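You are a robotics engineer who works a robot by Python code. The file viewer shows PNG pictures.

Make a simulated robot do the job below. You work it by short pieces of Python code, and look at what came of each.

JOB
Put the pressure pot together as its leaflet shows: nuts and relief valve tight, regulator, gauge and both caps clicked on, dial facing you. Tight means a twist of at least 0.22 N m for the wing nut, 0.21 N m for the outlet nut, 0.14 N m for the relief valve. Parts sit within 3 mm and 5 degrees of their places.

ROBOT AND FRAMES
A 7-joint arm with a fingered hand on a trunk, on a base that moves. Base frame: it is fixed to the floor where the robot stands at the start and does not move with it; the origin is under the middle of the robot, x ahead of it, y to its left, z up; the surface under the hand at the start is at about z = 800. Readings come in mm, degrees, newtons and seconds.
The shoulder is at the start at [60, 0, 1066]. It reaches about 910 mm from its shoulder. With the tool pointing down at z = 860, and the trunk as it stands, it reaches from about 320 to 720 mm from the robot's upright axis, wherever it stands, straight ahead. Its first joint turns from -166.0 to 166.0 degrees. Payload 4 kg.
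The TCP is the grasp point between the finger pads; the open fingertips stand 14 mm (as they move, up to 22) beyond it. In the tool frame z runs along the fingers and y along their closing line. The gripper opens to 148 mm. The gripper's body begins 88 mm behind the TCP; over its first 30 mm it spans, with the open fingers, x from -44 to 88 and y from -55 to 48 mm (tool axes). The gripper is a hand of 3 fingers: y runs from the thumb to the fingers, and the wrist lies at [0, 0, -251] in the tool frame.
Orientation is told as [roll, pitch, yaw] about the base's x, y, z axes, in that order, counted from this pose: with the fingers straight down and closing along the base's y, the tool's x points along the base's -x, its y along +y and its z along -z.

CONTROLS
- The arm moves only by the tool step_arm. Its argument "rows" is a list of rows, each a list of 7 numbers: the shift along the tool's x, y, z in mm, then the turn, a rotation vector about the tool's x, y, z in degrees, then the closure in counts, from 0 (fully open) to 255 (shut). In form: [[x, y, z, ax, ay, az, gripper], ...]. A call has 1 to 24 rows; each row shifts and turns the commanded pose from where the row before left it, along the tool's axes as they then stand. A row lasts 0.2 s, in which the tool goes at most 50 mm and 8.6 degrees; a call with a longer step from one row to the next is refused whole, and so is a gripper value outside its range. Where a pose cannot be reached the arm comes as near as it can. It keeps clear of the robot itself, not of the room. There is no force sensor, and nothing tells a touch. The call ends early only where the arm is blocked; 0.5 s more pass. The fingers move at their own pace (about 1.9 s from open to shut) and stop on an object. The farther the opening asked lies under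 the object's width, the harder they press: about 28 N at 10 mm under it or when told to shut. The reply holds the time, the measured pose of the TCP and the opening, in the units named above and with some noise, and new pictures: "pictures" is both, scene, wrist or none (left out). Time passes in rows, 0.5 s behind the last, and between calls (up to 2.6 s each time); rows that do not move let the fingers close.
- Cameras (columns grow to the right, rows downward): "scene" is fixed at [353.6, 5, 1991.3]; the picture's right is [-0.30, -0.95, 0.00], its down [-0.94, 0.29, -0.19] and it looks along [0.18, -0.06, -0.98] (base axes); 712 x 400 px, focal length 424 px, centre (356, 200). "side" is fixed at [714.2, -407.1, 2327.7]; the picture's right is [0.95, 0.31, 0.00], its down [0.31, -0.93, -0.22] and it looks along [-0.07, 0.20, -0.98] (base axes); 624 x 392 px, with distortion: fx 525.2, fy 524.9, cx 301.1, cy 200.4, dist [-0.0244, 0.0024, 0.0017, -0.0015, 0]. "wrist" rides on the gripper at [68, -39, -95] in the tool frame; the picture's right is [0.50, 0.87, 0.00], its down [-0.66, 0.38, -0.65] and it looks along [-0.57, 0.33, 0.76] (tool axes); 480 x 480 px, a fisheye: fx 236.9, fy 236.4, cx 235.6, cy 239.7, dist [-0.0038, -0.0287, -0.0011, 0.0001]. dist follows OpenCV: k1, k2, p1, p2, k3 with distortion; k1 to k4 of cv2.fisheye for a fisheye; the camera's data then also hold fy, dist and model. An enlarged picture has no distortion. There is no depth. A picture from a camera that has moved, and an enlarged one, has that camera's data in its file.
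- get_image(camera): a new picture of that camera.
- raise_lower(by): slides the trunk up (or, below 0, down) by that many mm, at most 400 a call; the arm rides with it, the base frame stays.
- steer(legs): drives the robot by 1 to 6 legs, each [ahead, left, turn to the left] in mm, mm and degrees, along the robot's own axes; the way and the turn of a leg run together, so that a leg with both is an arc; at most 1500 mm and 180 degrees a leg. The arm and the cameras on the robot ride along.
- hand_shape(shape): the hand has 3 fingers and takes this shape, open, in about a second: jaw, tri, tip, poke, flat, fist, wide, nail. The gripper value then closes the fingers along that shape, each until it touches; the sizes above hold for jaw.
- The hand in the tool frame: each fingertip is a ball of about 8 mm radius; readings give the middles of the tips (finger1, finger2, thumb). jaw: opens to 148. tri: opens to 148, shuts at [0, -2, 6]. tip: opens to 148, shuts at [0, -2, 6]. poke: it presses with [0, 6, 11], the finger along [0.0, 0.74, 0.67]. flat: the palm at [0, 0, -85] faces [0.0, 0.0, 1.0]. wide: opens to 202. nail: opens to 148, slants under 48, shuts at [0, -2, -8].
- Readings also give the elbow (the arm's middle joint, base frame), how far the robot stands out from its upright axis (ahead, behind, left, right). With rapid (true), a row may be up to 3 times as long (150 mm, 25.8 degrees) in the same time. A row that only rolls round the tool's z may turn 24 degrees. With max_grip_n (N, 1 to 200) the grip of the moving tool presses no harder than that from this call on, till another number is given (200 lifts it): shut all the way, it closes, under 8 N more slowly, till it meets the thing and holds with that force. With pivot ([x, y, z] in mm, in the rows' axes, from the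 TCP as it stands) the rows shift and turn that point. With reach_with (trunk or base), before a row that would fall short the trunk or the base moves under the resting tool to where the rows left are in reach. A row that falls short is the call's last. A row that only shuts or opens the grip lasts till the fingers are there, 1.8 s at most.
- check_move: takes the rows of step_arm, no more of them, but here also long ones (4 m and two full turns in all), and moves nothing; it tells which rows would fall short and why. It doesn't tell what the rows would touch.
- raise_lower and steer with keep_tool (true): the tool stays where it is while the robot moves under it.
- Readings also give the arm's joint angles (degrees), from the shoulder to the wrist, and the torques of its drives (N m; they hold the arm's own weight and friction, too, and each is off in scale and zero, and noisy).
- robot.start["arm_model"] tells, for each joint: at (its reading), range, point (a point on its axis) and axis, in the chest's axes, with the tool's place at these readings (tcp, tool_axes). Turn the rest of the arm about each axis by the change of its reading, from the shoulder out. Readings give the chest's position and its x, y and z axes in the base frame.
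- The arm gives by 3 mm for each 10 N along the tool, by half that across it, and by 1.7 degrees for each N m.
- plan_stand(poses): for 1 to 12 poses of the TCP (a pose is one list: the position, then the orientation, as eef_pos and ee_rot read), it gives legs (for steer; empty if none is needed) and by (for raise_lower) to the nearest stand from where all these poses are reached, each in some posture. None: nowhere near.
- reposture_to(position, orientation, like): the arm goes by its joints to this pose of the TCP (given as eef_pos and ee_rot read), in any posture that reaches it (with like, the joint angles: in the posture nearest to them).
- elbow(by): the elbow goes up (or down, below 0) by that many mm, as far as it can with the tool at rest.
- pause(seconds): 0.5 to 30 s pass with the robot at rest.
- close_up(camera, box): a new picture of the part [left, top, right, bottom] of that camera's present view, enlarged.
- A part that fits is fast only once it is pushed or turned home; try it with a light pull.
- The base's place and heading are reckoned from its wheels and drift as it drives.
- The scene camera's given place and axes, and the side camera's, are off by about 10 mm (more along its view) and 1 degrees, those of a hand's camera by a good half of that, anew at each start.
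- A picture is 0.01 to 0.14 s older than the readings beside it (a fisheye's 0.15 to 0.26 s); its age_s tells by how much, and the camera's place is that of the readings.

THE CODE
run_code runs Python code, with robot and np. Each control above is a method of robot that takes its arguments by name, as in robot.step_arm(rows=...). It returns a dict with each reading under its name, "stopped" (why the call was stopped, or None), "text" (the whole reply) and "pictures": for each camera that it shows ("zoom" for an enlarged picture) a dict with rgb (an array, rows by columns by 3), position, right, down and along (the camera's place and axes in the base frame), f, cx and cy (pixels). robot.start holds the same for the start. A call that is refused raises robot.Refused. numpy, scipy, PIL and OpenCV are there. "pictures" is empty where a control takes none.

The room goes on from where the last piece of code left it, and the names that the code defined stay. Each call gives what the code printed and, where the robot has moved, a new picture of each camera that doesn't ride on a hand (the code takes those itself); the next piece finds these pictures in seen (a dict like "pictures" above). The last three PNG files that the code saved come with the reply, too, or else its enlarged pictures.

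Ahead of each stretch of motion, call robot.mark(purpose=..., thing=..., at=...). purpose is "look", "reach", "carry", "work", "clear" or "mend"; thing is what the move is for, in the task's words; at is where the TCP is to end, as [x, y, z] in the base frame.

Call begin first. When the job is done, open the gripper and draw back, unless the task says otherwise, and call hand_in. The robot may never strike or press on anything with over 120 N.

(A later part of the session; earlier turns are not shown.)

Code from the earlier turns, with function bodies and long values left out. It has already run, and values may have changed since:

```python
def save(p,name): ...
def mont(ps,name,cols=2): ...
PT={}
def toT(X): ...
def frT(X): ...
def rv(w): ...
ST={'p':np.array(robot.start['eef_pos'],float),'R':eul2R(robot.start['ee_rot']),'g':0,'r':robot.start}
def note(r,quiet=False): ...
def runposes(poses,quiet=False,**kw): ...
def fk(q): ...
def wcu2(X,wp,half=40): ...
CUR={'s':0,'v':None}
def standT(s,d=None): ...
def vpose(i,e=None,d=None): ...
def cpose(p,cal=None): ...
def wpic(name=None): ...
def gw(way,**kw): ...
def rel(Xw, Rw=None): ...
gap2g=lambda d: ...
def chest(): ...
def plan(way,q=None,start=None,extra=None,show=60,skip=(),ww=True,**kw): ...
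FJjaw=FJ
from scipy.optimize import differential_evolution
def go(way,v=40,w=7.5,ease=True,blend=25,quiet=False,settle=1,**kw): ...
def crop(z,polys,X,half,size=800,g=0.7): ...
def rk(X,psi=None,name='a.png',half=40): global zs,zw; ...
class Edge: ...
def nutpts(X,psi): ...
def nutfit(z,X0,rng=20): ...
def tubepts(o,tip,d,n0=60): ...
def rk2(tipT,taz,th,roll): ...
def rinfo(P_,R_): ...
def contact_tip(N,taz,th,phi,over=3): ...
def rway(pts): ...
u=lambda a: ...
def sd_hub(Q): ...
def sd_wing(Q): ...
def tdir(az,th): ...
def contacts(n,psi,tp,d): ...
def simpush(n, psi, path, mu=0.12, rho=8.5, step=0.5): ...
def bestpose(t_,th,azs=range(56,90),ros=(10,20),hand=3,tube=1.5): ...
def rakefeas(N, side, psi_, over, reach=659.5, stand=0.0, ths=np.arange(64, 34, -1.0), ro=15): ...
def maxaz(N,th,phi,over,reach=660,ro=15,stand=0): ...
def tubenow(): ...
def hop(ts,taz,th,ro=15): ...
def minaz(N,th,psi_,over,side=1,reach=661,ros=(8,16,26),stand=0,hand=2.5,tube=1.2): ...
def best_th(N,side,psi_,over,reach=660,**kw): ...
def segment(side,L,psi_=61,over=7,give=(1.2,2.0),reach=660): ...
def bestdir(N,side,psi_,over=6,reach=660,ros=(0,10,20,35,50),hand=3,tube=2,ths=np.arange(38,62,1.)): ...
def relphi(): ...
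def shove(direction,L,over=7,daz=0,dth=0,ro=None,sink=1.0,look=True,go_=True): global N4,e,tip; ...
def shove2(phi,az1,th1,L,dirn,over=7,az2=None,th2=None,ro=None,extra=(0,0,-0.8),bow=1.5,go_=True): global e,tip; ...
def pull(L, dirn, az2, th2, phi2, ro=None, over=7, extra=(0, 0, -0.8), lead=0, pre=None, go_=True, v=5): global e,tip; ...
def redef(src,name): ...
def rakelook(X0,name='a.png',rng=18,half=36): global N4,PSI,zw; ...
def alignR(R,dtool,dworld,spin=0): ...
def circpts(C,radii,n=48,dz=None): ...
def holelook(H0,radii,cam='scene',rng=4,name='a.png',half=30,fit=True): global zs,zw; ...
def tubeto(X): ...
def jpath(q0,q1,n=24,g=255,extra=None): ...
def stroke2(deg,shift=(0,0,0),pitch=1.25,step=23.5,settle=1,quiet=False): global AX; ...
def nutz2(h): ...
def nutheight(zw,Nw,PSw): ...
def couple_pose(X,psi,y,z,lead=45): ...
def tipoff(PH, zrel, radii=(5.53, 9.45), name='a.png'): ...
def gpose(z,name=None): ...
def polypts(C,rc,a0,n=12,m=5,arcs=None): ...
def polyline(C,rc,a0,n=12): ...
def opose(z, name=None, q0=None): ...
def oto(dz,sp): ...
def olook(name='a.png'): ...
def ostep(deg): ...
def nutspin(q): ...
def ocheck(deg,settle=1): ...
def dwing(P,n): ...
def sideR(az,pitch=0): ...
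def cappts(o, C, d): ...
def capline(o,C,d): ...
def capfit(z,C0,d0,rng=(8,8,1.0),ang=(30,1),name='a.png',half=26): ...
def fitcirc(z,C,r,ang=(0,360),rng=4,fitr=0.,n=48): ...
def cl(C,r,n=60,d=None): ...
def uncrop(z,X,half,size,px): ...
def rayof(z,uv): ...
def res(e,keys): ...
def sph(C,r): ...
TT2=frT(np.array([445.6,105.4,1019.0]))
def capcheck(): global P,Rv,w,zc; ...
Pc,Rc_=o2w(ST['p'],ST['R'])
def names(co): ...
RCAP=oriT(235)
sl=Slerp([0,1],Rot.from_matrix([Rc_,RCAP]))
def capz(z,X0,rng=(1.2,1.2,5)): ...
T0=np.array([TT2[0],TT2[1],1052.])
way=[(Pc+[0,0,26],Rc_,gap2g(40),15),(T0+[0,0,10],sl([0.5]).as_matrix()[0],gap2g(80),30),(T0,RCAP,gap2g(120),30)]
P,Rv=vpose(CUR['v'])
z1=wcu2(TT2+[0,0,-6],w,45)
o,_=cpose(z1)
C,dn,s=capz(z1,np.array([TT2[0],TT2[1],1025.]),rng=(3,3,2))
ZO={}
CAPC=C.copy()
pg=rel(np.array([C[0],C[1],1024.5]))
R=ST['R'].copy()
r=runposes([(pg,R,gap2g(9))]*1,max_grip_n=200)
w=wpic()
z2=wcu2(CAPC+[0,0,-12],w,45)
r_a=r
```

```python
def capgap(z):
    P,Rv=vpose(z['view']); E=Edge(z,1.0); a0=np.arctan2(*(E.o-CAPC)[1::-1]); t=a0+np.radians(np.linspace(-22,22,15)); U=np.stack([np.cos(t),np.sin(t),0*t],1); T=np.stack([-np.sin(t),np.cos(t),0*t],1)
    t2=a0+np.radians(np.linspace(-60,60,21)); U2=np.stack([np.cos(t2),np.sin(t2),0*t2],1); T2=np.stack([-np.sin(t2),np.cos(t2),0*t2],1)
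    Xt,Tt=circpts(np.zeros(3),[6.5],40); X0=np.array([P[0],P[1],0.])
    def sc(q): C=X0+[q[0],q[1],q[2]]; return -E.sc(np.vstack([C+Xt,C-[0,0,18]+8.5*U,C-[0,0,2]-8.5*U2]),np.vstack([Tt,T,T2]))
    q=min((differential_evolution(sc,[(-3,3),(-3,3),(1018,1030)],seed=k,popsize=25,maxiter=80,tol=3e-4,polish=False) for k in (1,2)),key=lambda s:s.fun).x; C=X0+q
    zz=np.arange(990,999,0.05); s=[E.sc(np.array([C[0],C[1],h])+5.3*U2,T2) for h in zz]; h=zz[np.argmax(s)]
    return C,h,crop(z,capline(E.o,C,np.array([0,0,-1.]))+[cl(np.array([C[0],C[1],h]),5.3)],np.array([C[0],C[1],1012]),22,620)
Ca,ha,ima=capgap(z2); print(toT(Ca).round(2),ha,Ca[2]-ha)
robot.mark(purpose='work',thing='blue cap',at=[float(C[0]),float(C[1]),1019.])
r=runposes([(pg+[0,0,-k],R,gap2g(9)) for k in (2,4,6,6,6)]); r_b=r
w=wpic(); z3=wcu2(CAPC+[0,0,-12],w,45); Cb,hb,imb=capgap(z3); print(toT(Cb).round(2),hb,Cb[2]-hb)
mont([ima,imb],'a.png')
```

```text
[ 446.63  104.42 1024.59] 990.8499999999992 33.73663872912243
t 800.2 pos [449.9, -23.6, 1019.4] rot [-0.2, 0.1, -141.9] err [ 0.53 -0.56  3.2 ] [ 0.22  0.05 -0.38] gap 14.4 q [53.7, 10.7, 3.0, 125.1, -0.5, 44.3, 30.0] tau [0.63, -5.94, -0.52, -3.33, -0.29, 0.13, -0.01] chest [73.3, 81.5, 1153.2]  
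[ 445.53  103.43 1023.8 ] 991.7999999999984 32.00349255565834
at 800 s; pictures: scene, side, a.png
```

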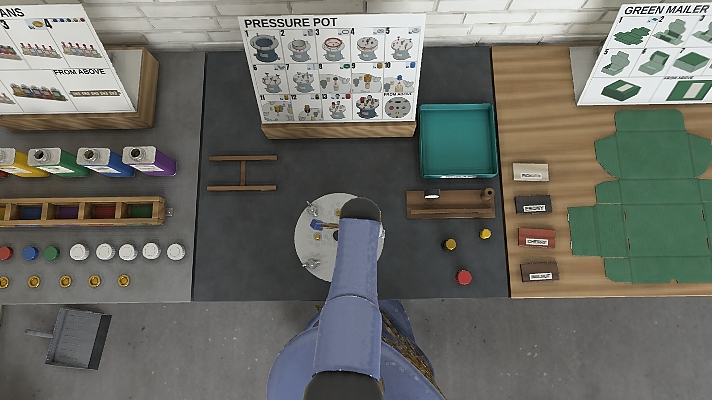

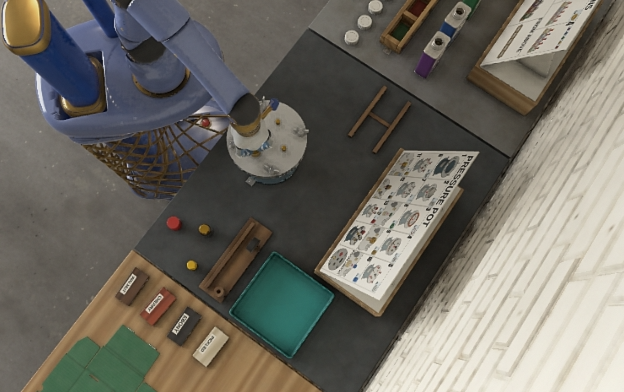

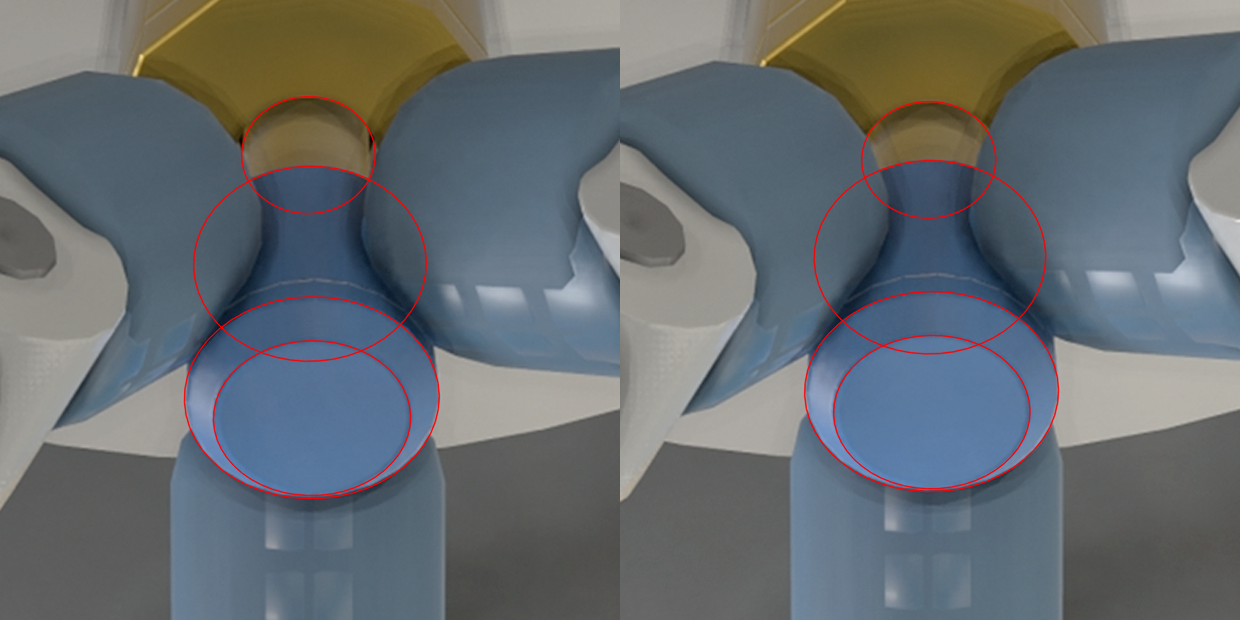

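```python
r=runposes([(pg+[0,0,-k],R,gap2g(8)) for k in (8,10,11,11,11)]); r_c=r
w=wpic(); z4=wcu2(CAPC+[0,0,-12],w,45); Cc,hc,imc=capgap(z4); print(toT(Cc).round(2),hc,Cc[2]-hc, r['fingertips'])
mont([ima,imb,imc],'a.png',3)
def fz(r,r0):
    # force on the TCP (base frame) from the change of the drive torques
    q=np.array(r['joint angles']); p,Rr,pts,ax=fk(q); cp,cR=chest(); J=np.array([np.cross(ax[i],p-pts[i])/1000 for i in range(7)]); dt=np.array(r['joint torques'])-np.array(r0['joint torques'])
    return cR@np.linalg.lstsq(J[:6],-dt[:6],rcond=None)[0]
print(fz(r_b,r_a).round(1),fz(r_c,r_a).round(1))
```

```text
t 801.3 pos [450.4, -21.6, 1017.8] rot [-0.1, 0.2, -141.9] err [1.03 1.44 6.6 ] [ 0.2  -0.1  -0.38] gap 15.2 q [53.7, 11.0, 3.0, 125.2, -0.5, 43.9, 29.9] tau [1.71, -3.79, -1.58, -1.25, -0.83, 0.0, -0.03] chest [72.7, 81.9, 1152.0]  
[ 445.26  105.31 1023.12] 992.9499999999973 30.174921133646194 [[11.1, 4.8, 4.1], [-11.6, 6.5, 3.1], [-0.1, -12.1, 5.6]]
[ 2.2 -0.4  5.6] [ 3.9  2.1 12. ]
at 801 s; pictures: scene, side, a.png
```

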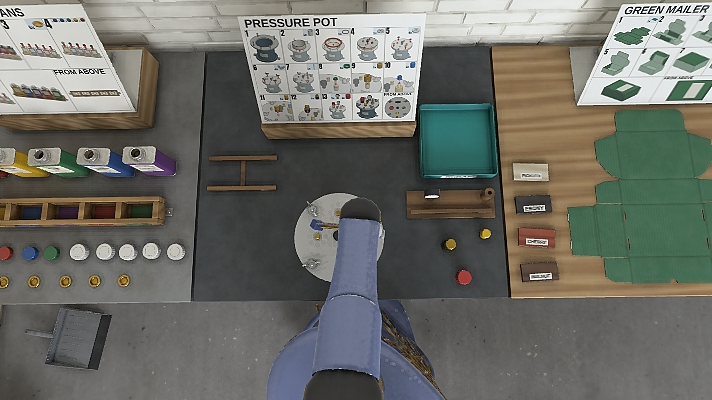

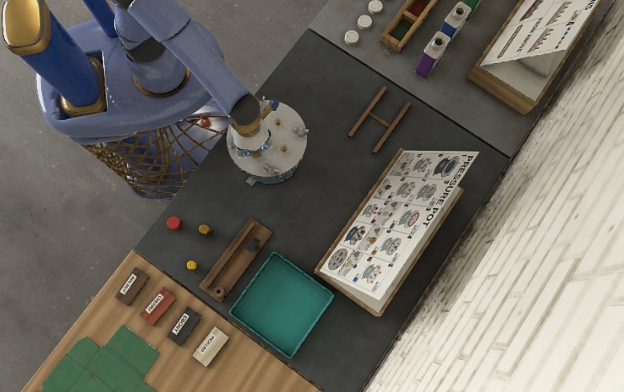

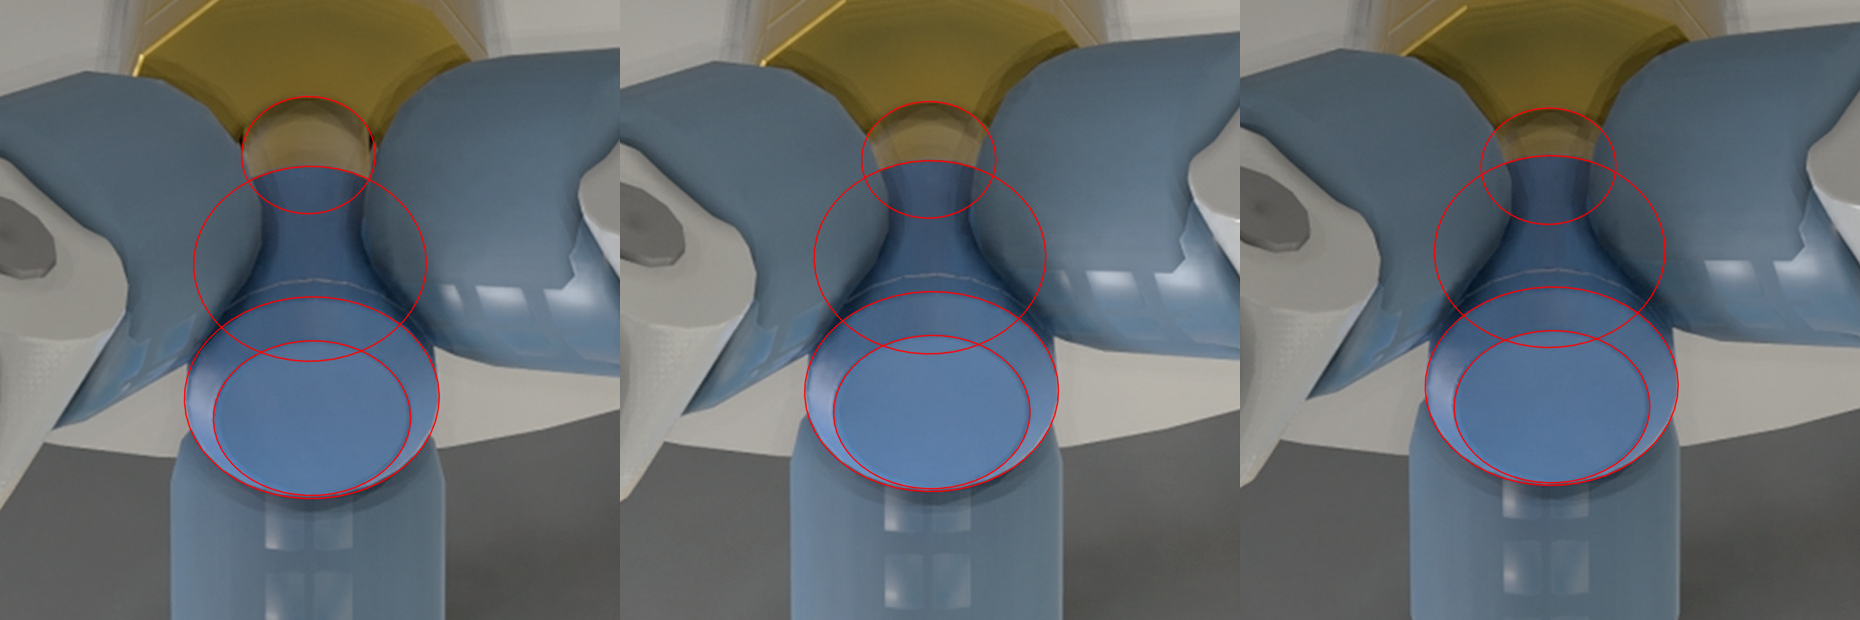

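```python
def nutpts(C,spin,a0,lim=65):
    X=[];T=[]
    for k in range(12):
        a=np.radians(spin+30*k); m=(np.degrees(a+np.radians(15)-a0)+180)%360-180
        if abs(m)>lim: continue
        for rr,dz in ((15.53,0),(15.53,-5.0)):
            A,B=[rr*np.array([np.cos(x),np.sin(x),0])+[0,0,dz] for x in (a,a+np.radians(30))]
            for f in np.linspace(.05,.95,7): X.append(C+A+(B-A)*f); T.append((B-A)/np.linalg.norm(B-A))
    return np.array(X),np.array(T)
def nutloc(z,lim=50,sp=(-15,15),zr=2.):
    E=Edge(z,1.0); X0=np.array([TT2[0],TT2[1],994.7]); a0=np.arctan2(*(E.o-X0)[1::-1])
    s=min((differential_evolution(lambda q:-E.sc(*nutpts(X0+q[:3],q[3],a0,lim))/len(nutpts(X0,q[3],a0,lim)[0]),[(-3,3),(-3,3),(-zr,zr),sp],seed=k,popsize=20,maxiter=60,tol=1e-3,polish=False) for k in (1,2)),key=lambda s:s.fun)
    return X0+s.x[:3],s.x[3],nutpts(X0+s.x[:3],s.x[3],a0,lim)[0]
N0,sp0,X=nutloc(ZO['cap'],95); print(toT(N0).round(2),sp0,'cap-nut',(toT(CAPC)-toT(N0)).round(2))
ims=[crop(ZO['cap'],[X[i:i+7] for i in range(0,len(X),7)],N0,22,480)]
for zz,Cx in ((z2,Ca),(z3,Cb),(z4,Cc)):
    N,sp,X=nutloc(zz,50,(sp0-1,sp0+1),0.01); print(toT(N).round(2),round(sp,1),'cap-nut',(toT(Cx)-toT(N)).round(2)); ims.append(crop(zz,[X[i:i+7] for i in range(0,len(X),7)],N,22,480))
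mont(ims,'a.png',4)
```

```text
[444.14 105.97 996.69] -0.26723447284956015 cap-nut [-0.08 -1.   28.97]
[446.69 106.1  994.69] 0.7 cap-nut [-0.05 -1.69 29.89]
[445.72 104.71 994.71] 0.7 cap-nut [-0.19 -1.27 29.09]
[445.85 105.74 994.71] 0.7 cap-nut [-0.58 -0.43 28.42]
at 801 s; pictures: a.png
```

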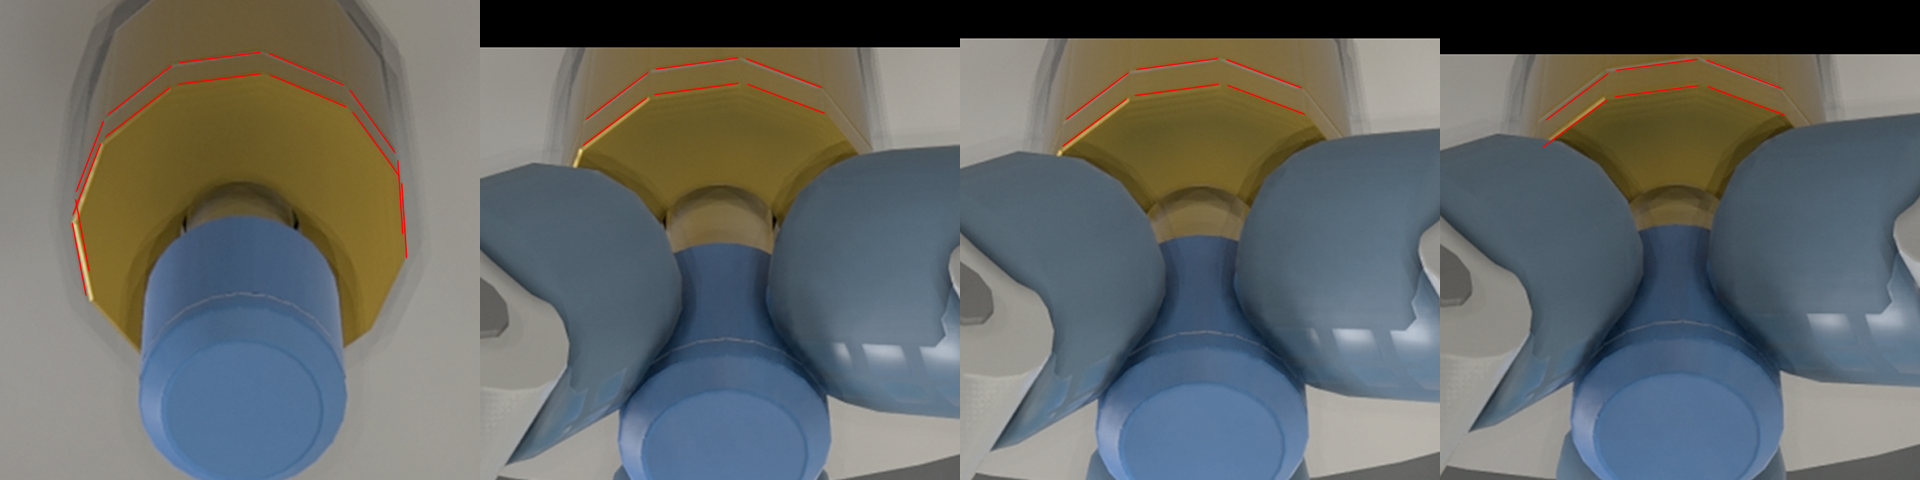

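```python
def caph(z):
    Cx,hx,im=capgap(z); N,sp,X=nutloc(z,50,(0.2,1.2),0.01); dd=toT(Cx)-toT(N); o=cpose(z)[0]; sl_=(o[2]-1015)/np.hypot(*(o-Cx)[:2]); ua=(o-Cx)[:2]/np.hypot(*(o-Cx)[:2]); h=dd[2]-((Cx-N)[:2]@ua)*sl_
    print('cap-nut',dd.round(2),'height on axis %.2f'%h,'cap over TCP %.2f'%(Cx[2]-vpose(z['view'])[0][2])); return crop(z,[],N+[0,0,14],22,480)
r=runposes([(pg+[0,0,-k],R,gap2g(7)) for k in (13,15,16,16,16)]); r_d=r; print(fz(r_d,r_a).round(1),r['fingertips'])
w=wpic(); z5=wcu2(CAPC+[0,0,-14],w,48)
mont([caph(zz) for zz in (z2,z3,z4,z5)],'a.png',4)
```

```text
t 802.4 pos [449.5, -22.8, 1017.1] rot [0.0, 0.1, -141.8] err [ 0.13  0.24 10.9 ] [ 0.06 -0.08 -0.28] gap 16.1 q [53.6, 11.2, 2.9, 125.3, -0.5, 43.5, 30.1] tau [1.5, -1.41, -1.57, 0.72, -0.84, -0.32, -0.04] chest [72.2, 82.0, 1152.0]  
[ 3.7  1.9 19.2] [[10.8, 4.1, 4.6], [-10.6, 6.7, 4.6], [-0.2, -11.3, 4.0]]
cap-nut [-0.04 -1.68 29.88] height on axis 32.21 cap over TCP 3.19
cap-nut [-0.2  -1.29 29.1 ] height on axis 30.87 cap over TCP 4.40
cap-nut [-0.27 -0.32 28.43] height on axis 28.88 cap over TCP 5.32
cap-nut [-0.56  0.07 29.35] height on axis 29.31 cap over TCP 6.96
at 802 s; pictures: scene, side, a.png
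```

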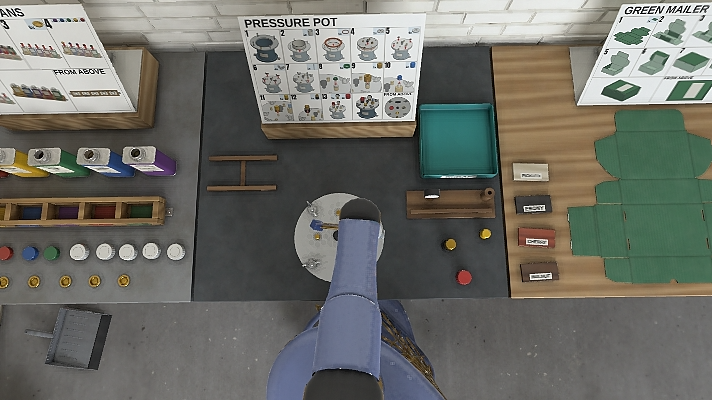

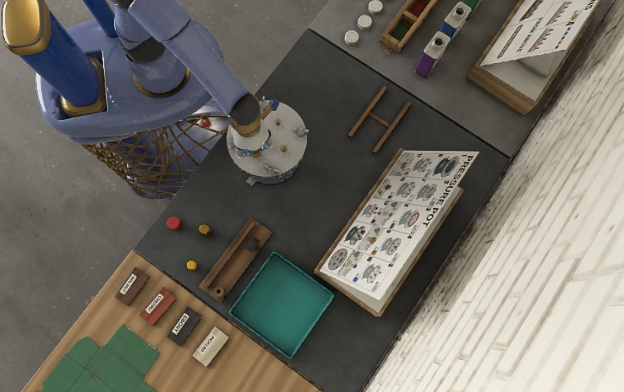

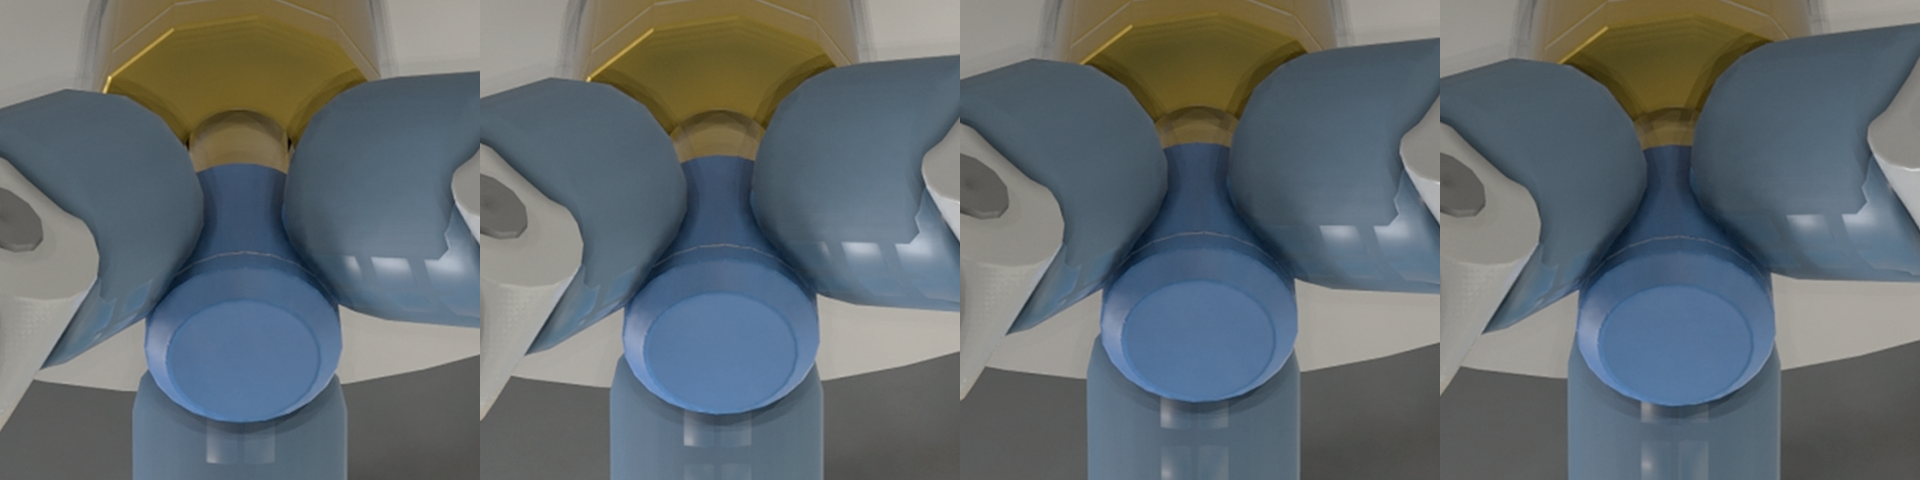

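```python
r=runposes([(pg+[0,0,k],R,gap2g(7)) for k in (-12,-7,-3,0,1,1,1)]); r_e=r; print(fz(r_e,r_a).round(1),r['fingertips'])
w=wpic(); z6=wcu2(CAPC+[0,0,-14],w,48)
mont([caph(zz) for zz in (z5,z6)],'a.png',2)
```

```text
t 804.1 pos [450.0, -23.4, 1023.5] rot [-0.4, 0.1, -141.8] err [ 0.63 -0.36  0.3 ] [ 0.38  0.17 -0.28] gap 14.9 q [53.6, 10.2, 2.8, 124.8, -0.4, 45.2, 29.8] tau [1.29, -8.28, -1.13, -6.56, -0.59, -0.18, -0.01] chest [73.8, 81.5, 1153.1]  
[ 0.1  2.4 -0.6] [[11.8, 4.3, 3.2], [-10.5, 7.7, 4.1], [-0.2, -11.3, 4.0]]
cap-nut [-0.56  0.07 29.35] height on axis 29.31 cap over TCP 6.96
cap-nut [-0.19 -1.31 33.5 ] height on axis 35.36 cap over TCP 4.71
at 804 s; pictures: scene, side, a.png
```

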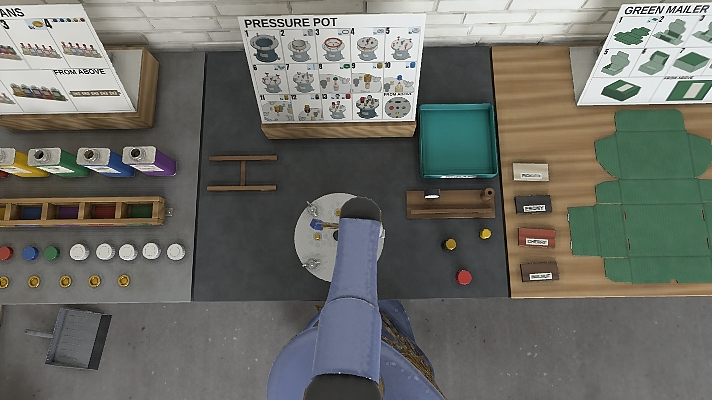

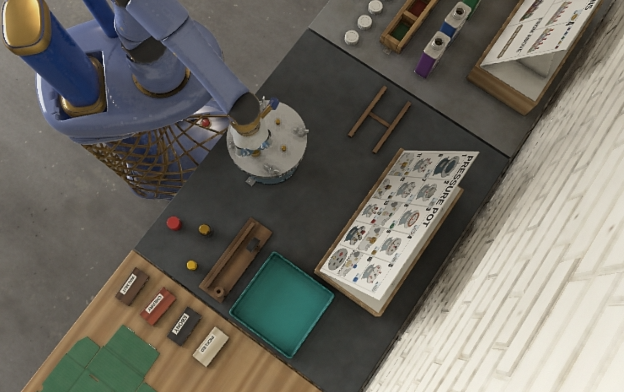

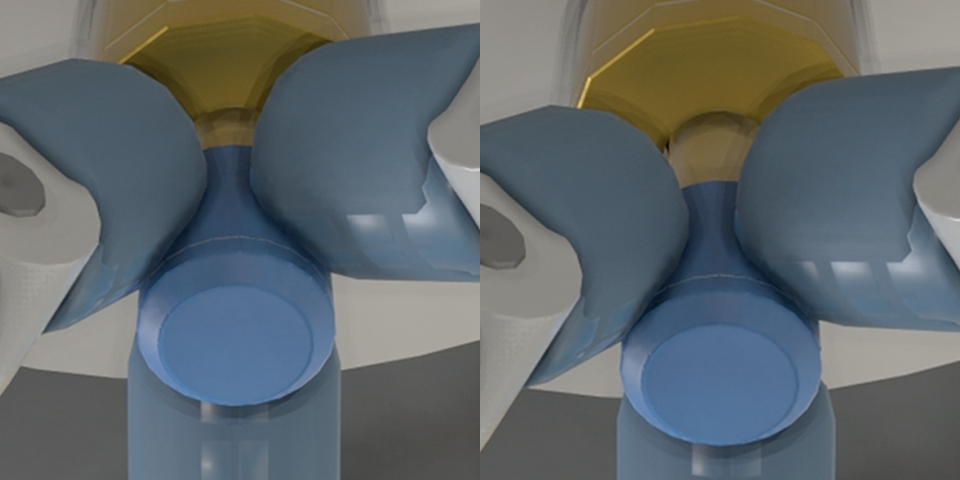

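```python
robot.mark(purpose='mend',thing='blue cap',at=[float(CAPC[0]),float(CAPC[1]),1037.])
r=runposes([(pg+[0,0,k],R,gap2g(7)) for k in (4,9,13,14,14,14)]); r_f=r; print(fz(r_f,r_a).round(1),r['fingertips'])
w=wpic(); z7=wcu2(CAPC+[0,0,-6],w,52); P,Rv=vpose(CUR['v'])
C,d=capfit(z7,P+[0,0,5],np.array([0,0,-1.]),rng=(3,3,4),ang=(10,10),name=None)
N,sp,X=nutloc(z7,80,(-1,2),0.01); print('nut',toT(N).round(2),'mouth',toT(C+18*d).round(2))
o=cpose(z7)[0]
mont([crop(z7,capline(o,C,d)+[X[i:i+7] for i in range(0,len(X),7)]+[cl(N+[0,0,23],5),cl(N,5.53)],N+[0,0,24],28,950)],'a.png',1)
```

```text
t 805.4 pos [449.2, -24.4, 1036.8] rot [-0.3, 0.1, -141.8] err [-0.17 -1.36  0.6 ] [ 0.3   0.11 -0.28] gap 15.0 q [53.6, 8.7, 2.7, 123.9, -0.3, 47.5, 29.6] tau [0.42, -7.59, -0.04, -6.33, 0.04, -0.01, -0.01] chest [73.7, 81.2, 1153.1]  
[-1.1 -0.1  1. ] [[11.8, 4.3, 3.2], [-10.9, 6.6, 3.7], [-0.2, -11.3, 4.0]]
cap closed end [ 445.   100.8 1040.8] axis [ 0.05 -0.17 -0.98] az -73.4 | in tool [-2.9  1.4 -4. ] [-0.11  0.14  0.98] score 214
nut [445.64 104.62 994.7 ] mouth [ 445.94   97.79 1023.08]
at 805 s; pictures: scene, side, a.png
```

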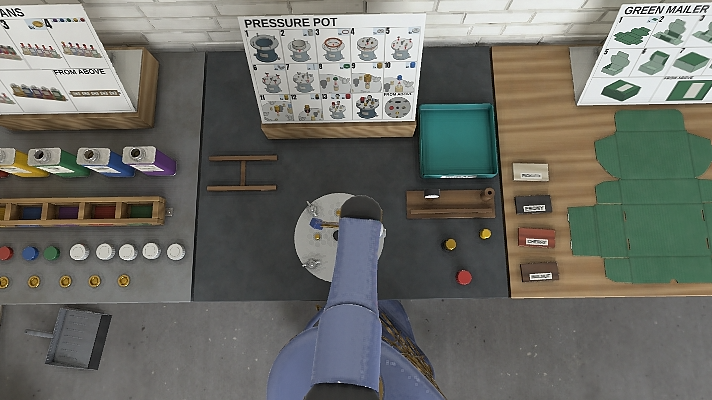

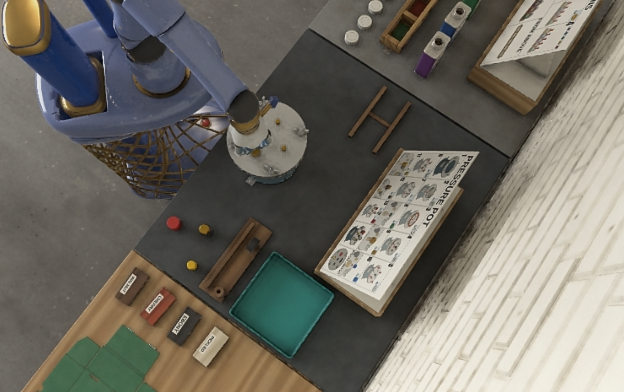

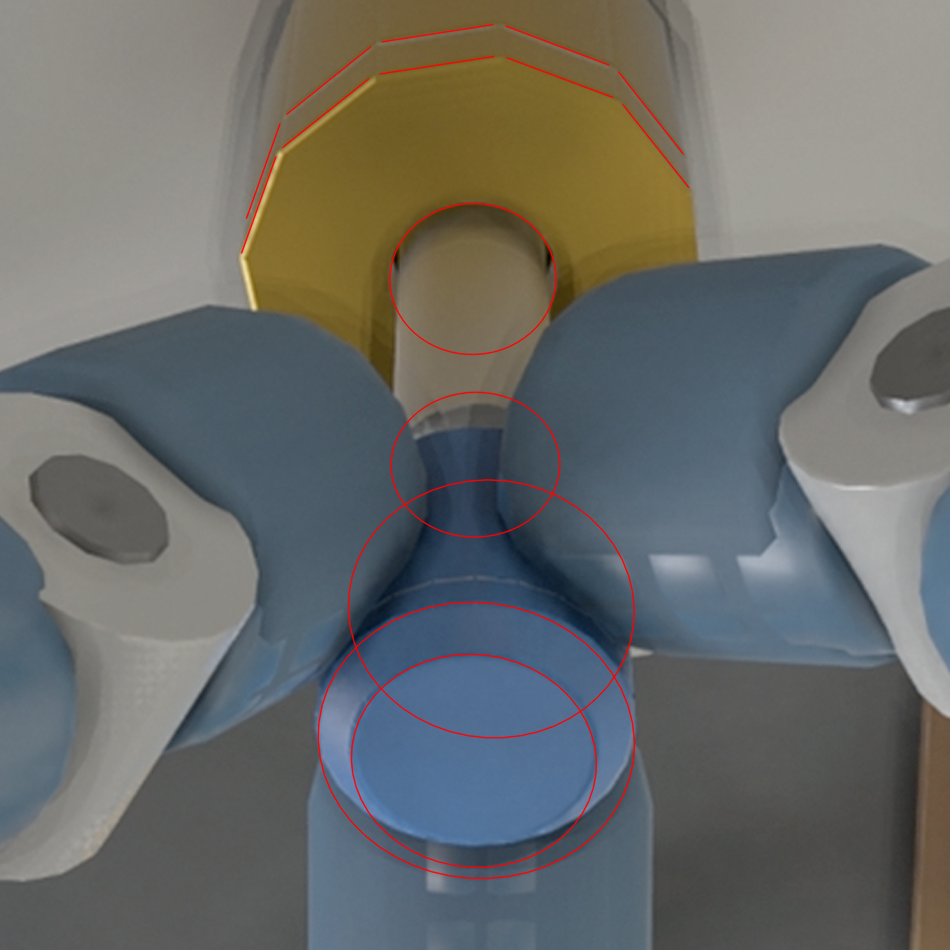

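```python
def arcs(o,C,d,segs):
    # segs: (r, s along d, a0, a1, n): arcs counted from the side that faces o
    m=(o-C)-d*((o-C)@d); m/=np.linalg.norm(m); n=np.cross(d,m); X=[];T=[]
    for r_,s_,a0,a1,k in segs:
        t=np.radians(np.linspace(a0,a1,k))[:,None]; X.append(C+d*s_+r_*(np.cos(t)*m+np.sin(t)*n)); T.append(-np.sin(t)*m+np.cos(t)*n)
    return X,T
def axfit(z,C0,segs,rng=(3,3,4),tilt=6,sig=1.0,d0=np.array([0,0,-1.]),seeds=(1,2),zpri=None):
    E=Edge(z,sig)
    def geo(q): d=rv([q[3],q[4],0])@d0; return C0+q[:3],d
    def sc(q):
        X,T=arcs(E.o,*geo(q),segs); return -E.sc(np.vstack(X),np.vstack(T))+(0 if zpri is None else (q[2]/zpri)**2)
    s=min((differential_evolution(sc,[(-x,x) for x in rng]+[(-tilt,tilt)]*2,seed=k,popsize=20,maxiter=100,tol=1e-4,polish=False) for k in seeds),key=lambda s:s.fun); C,d=geo(s.x)
    return C,d,arcs(E.o,C,d,segs)[0],-s.fun
CSEG=[(6.5,0,0,350,36),(8.45,2,75,285,30),(8.45,2,-45,45,10),(8.45,4,-35,35,10),(8.45,18,-12,12,10)]
ims=[]
for zz in (z2,z3,z4,z5,z6,z7):
    P,Rv=vpose(zz['view']); C,d,Xs,s=axfit(zz,P+[0,0,5],CSEG); N,sp,X=nutloc(zz,50,(0.2,1.2),0.01)
    print('top-nut',(toT(C)-toT(N)).round(2),'mouth-nut',(toT(C+18*d)-toT(N)).round(2),'axis',toT(d).round(3),'in tool',(Rv.T@(C-P)).round(2),round(s)); ims.append(crop(zz,Xs,C+9*d,16,620))
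mont(ims,'a.png',3)
```

```text
top-nut [-0.09 -1.9  29.78] mouth-nut [ 0.16 -1.58 11.78] axis [ 0.01  0.02 -1.  ] in tool [-1.61  0.65 -3.09] 341
top-nut [-0.2  -0.95 29.52] mouth-nut [ 0.15 -0.95 11.53] axis [ 0.02  0.   -1.  ] in tool [-1.19  0.22 -4.83] 352
top-nut [-0.34 -0.32 28.58] mouth-nut [ 0.   -0.09 10.58] axis [ 0.02  0.01 -1.  ] in tool [-1.75  0.33 -5.47] 336
top-nut [-0.61  0.03 29.46] mouth-nut [-0.36  0.25 11.46] axis [ 0.01  0.01 -1.  ] in tool [-1.62  0.67 -7.07] 333
top-nut [-0.26 -1.45 33.56] mouth-nut [ 0.01 -1.07 15.56] axis [ 0.01  0.02 -1.  ] in tool [-1.4   0.58 -4.77] 337
top-nut [-0.4  -2.49 46.92] mouth-nut [-0.38 -2.04 28.92] axis [ 0.    0.03 -1.  ] in tool [-1.64  0.74 -4.83] 334
at 805 s; pictures: a.png
```

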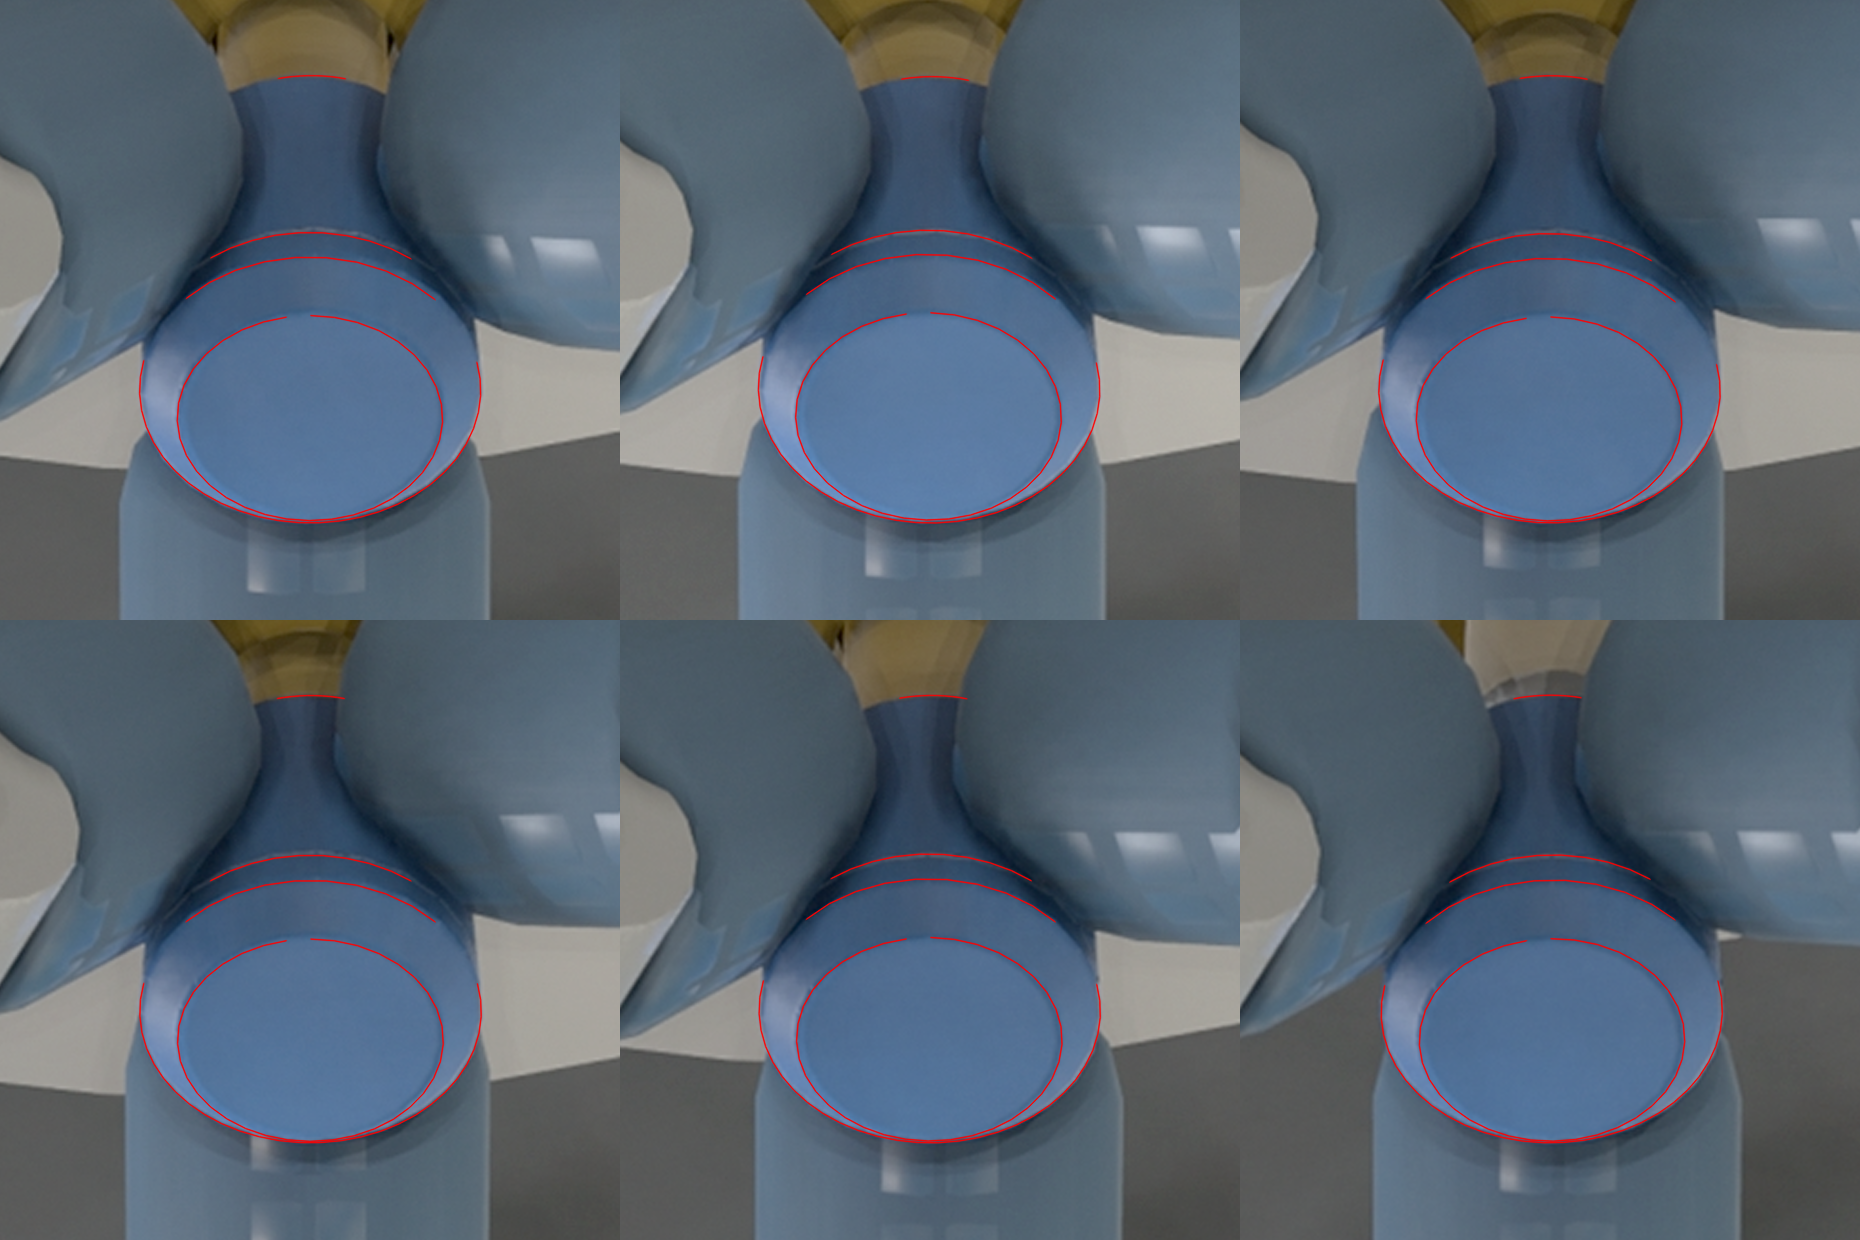

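```python
def tv(v,l,z=0): return standT(CUR['s'])[0].T@frT(np.array([v,l,z],float))
def capm(tag=''):
    global w
    w=wpic(); zz=wcu2(CAPC+[0,0,-12],w,50); P,Rv=vpose(zz['view']); C,d,Xs,s=axfit(zz,P+[0,0,5],CSEG); N,sp,X=nutloc(zz,50,(0.2,1.2),0.01); o=cpose(zz)[0]
    sl_=(o[2]-C[2])/np.hypot(*(o-C)[:2]); ua=(o-C)[:2]/np.hypot(*(o-C)[:2]); h=(C-N)[2]-((C-N)[:2]@ua)*sl_
    print(tag,'top-nut',(toT(C)-toT(N)).round(2),'on axis %.2f'%h,'axis',toT(d).round(3),'in tool',(Rv.T@(C-P)).round(2),'F',toT(fz(ST['r'],r_a)).round(1)); return crop(zz,[],N+[0,0,14],22,480)
pg2=pg+tv(0.2,1.6)
robot.mark(purpose='work',thing='blue cap',at=[float(CAPC[0]),float(CAPC[1]),1017.])
r=runposes([(pg2+[0,0,k],R,gap2g(7)) for k in (12,9,5,1,-2,-3,-3,-3)])
IM=[capm('on')]
mont(IM,'a.png',1)
```

```text
t 807.1 pos [450.2, -21.1, 1020.6] rot [-0.3, 0.1, -141.8] err [0.18 0.46 1.4 ] [ 0.3   0.11 -0.28] gap 14.9 q [53.2, 10.7, 2.6, 125.0, -0.4, 44.5, 30.0] tau [0.34, -8.5, 0.07, -5.93, 0.05, 0.02, -0.02] chest [73.7, 81.2, 1153.1]  
on top-nut [-0.22 -0.39 30.9 ] on axis 31.40 axis [ 0.02  0.02 -1.  ] in tool [-1.86  0.43 -5.  ] F [ 0.7 -0.9 -1.6]
at 807 s; pictures: scene, side, a.png
```

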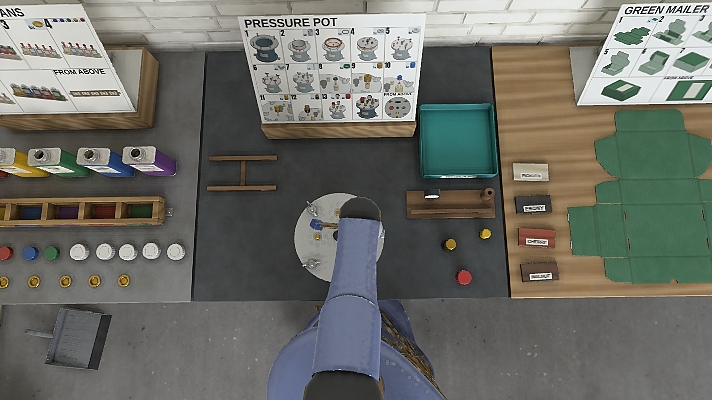

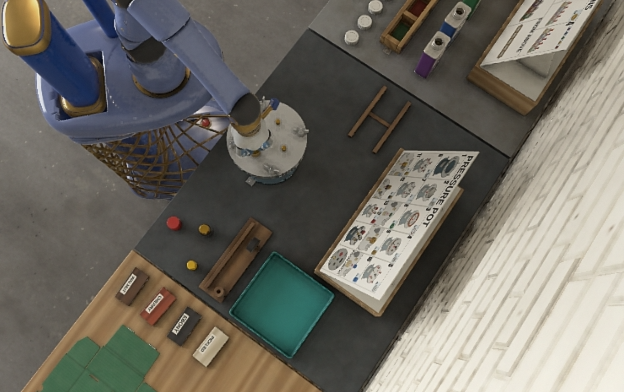

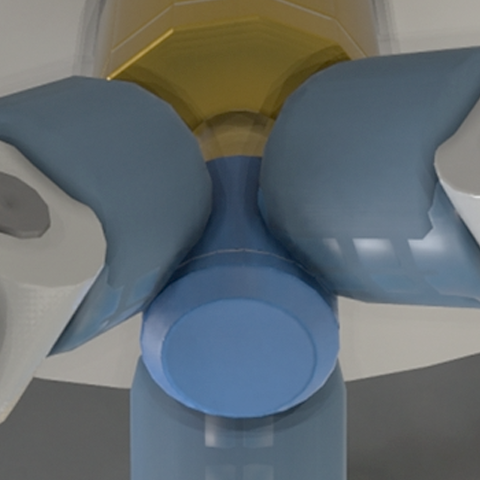

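```python
r_0=ST['r']
for ks in ((-5,-7,-7),(-9,-11,-11),(-13,-16,-16),(-19,-22,-22)):
    r=runposes([(pg2+[0,0,k],R,gap2g(7)) for k in ks]); IM.append(capm(str(ks[-1]))); print(r['fingertips'])
mont(IM[-4:],'a.png',4)
```

```text
t 807.8 pos [449.9, -21.7, 1018.8] rot [-0.3, 0.1, -141.8] err [-0.12 -0.14  3.6 ] [ 0.3   0.11 -0.28] gap 15.0 q [53.1, 10.9, 2.6, 125.1, -0.4, 44.1, 30.1] tau [0.32, -6.19, -0.15, -3.76, 0.02, 0.13, -0.02] chest [73.3, 81.4, 1153.3]  
-7 top-nut [-0.42 -0.32 29.54] on axis 29.98 axis [ 0.02  0.01 -1.  ] in tool [-1.73  0.45 -5.44] F [ 1.7 -0.7  4.9]
[[10.4, 3.2, 4.2], [-12.4, 6.1, 3.5], [0.4, -11.5, 3.9]]
t 808.7 pos [449.8, -21.7, 1017.7] rot [-0.1, 0.1, -141.9] err [-0.22 -0.14  6.5 ] [ 0.14 -0.02 -0.38] gap 15.7 q [53.1, 11.0, 2.5, 125.3, -0.4, 43.8, 30.1] tau [0.45, -4.48, -0.26, -2.03, -0.05, -0.1, -0.03] chest [73.6, 80.9, 1152.7]  
-11 top-nut [-0.56  0.32 29.53] on axis 29.20 axis [ 0.01 -0.   -1.  ] in tool [-1.43  0.56 -6.54] F [ 2.2 -0.4 10.1]
[[10.4, 3.2, 4.2], [-12.4, 6.1, 3.5], [0.4, -11.5, 3.9]]
t 809.4 pos [450.4, -21.4, 1016.0] rot [0.0, 0.2, -141.9] err [0.38 0.16 9.8 ] [ 0.12 -0.16 -0.38] gap 15.7 q [53.0, 11.2, 2.5, 125.4, -0.5, 43.4, 30.2] tau [0.38, -1.47, -0.44, 0.87, -0.16, -0.17, -0.02] chest [72.3, 82.4, 1153.4]  
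-16 top-nut [-0.58 -0.35 28.27] on axis 28.74 axis [-0.01 -0.   -1.  ] in tool [-1.77  0.69 -6.99] F [ 3.3 -0.3 18.7]
[[10.4, 3.2, 4.2], [-12.4, 6.1, 3.5], [0.0, -11.7, 4.0]]
t 810.5 pos [449.7, -20.8, 1010.8] rot [0.0, 0.2, -142.0] err [-0.32  0.76 10.6 ] [ 0.12 -0.16 -0.48] gap 16.8 q [52.9, 11.7, 2.4, 125.7, -0.5, 42.6, 30.3] tau [0.68, -0.79, -0.19, 0.22, 0.0, -1.13, -0.11] chest [72.0, 82.4, 1153.2]  
-22 top-nut [-0.13 -0.18 23.66] on axis 23.89 axis [ 0.01  0.07 -1.  ] in tool [-1.04  0.79 -7.56] F [-0.  -0.1 22.1]
[[11.5, 0.7, 3.1], [-10.0, 9.5, 3.9], [0.0, -11.7, 4.0]]
at 810 s; pictures: scene, side, a.png
```

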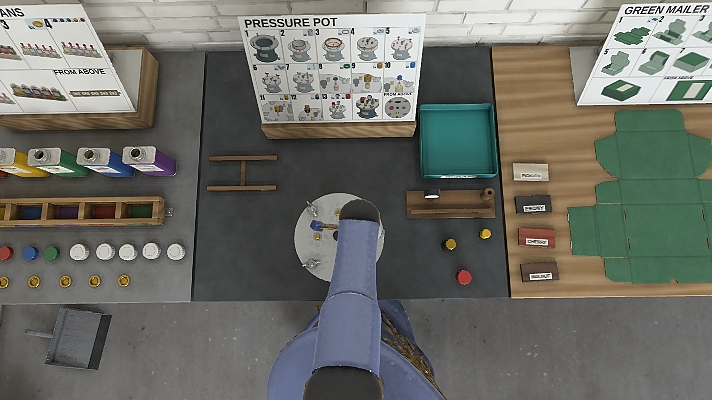

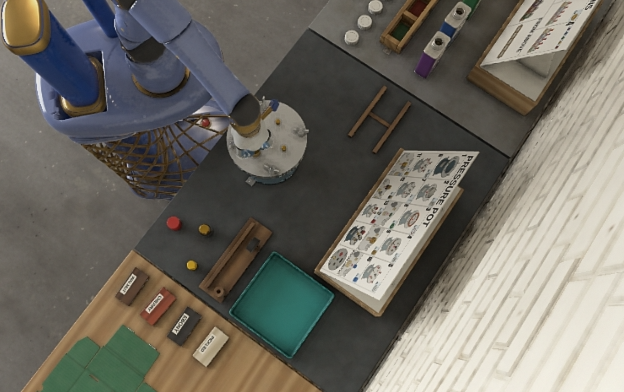

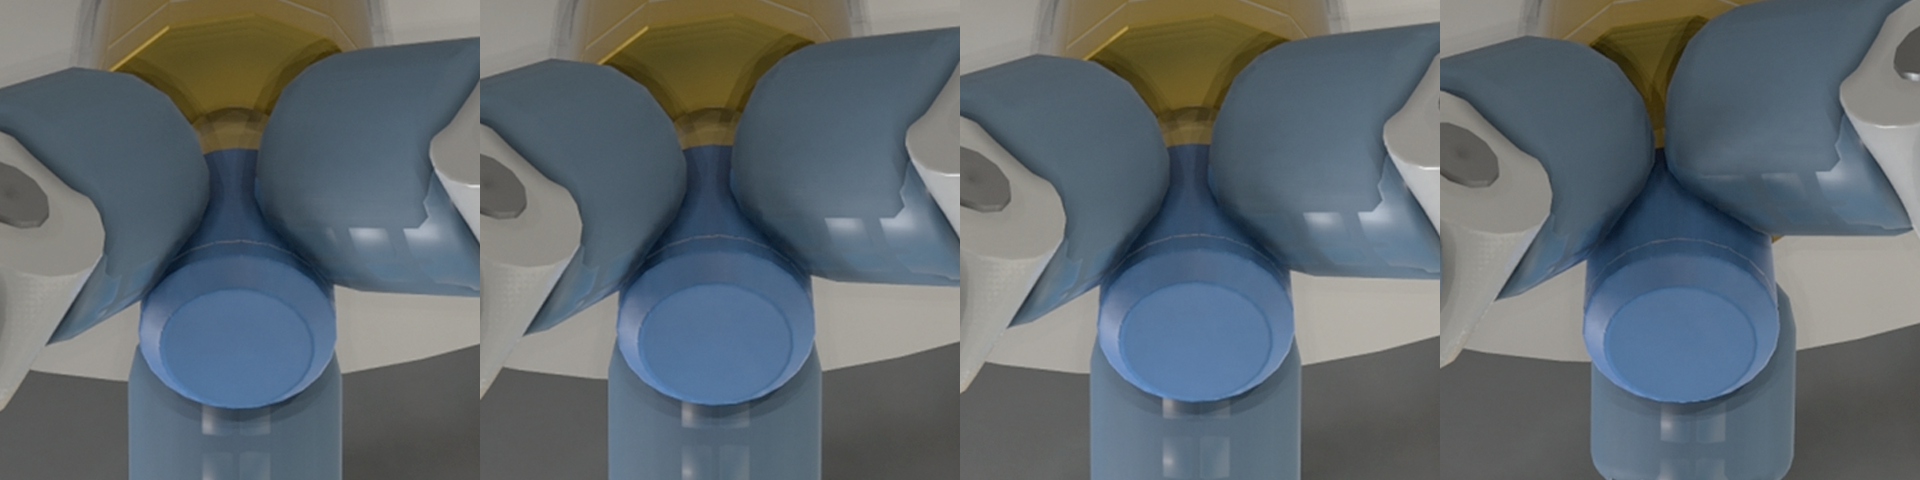

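```python
zz=wcu2(CAPC+[0,0,-8],w,60); P,Rv=vpose(zz['view']); C,d,Xs,s=axfit(zz,P+[0,0,10],CSEG[:4],rng=(4,4,5),tilt=3,seeds=(1,2,3))
print(toT(C).round(2),toT(d).round(3),(Rv.T@(C-P)).round(2),s)
N=frT([445.7,105.5,994.7]); X=nutpts(N,0.7,np.arctan2(*(cpose(zz)[0]-N)[1::-1]),80)[0]
mont([crop(zz,Xs+[X[i:i+7] for i in range(0,len(X),7)],N+[0,0,14],30,950)],'a.png',1)
```

```text
[ 444.95  106.17 1023.32] [ 0.02  0.02 -1.  ] [ -1.1    0.7  -12.53] 304.64522321612975
at 810 s; pictures: a.png
```

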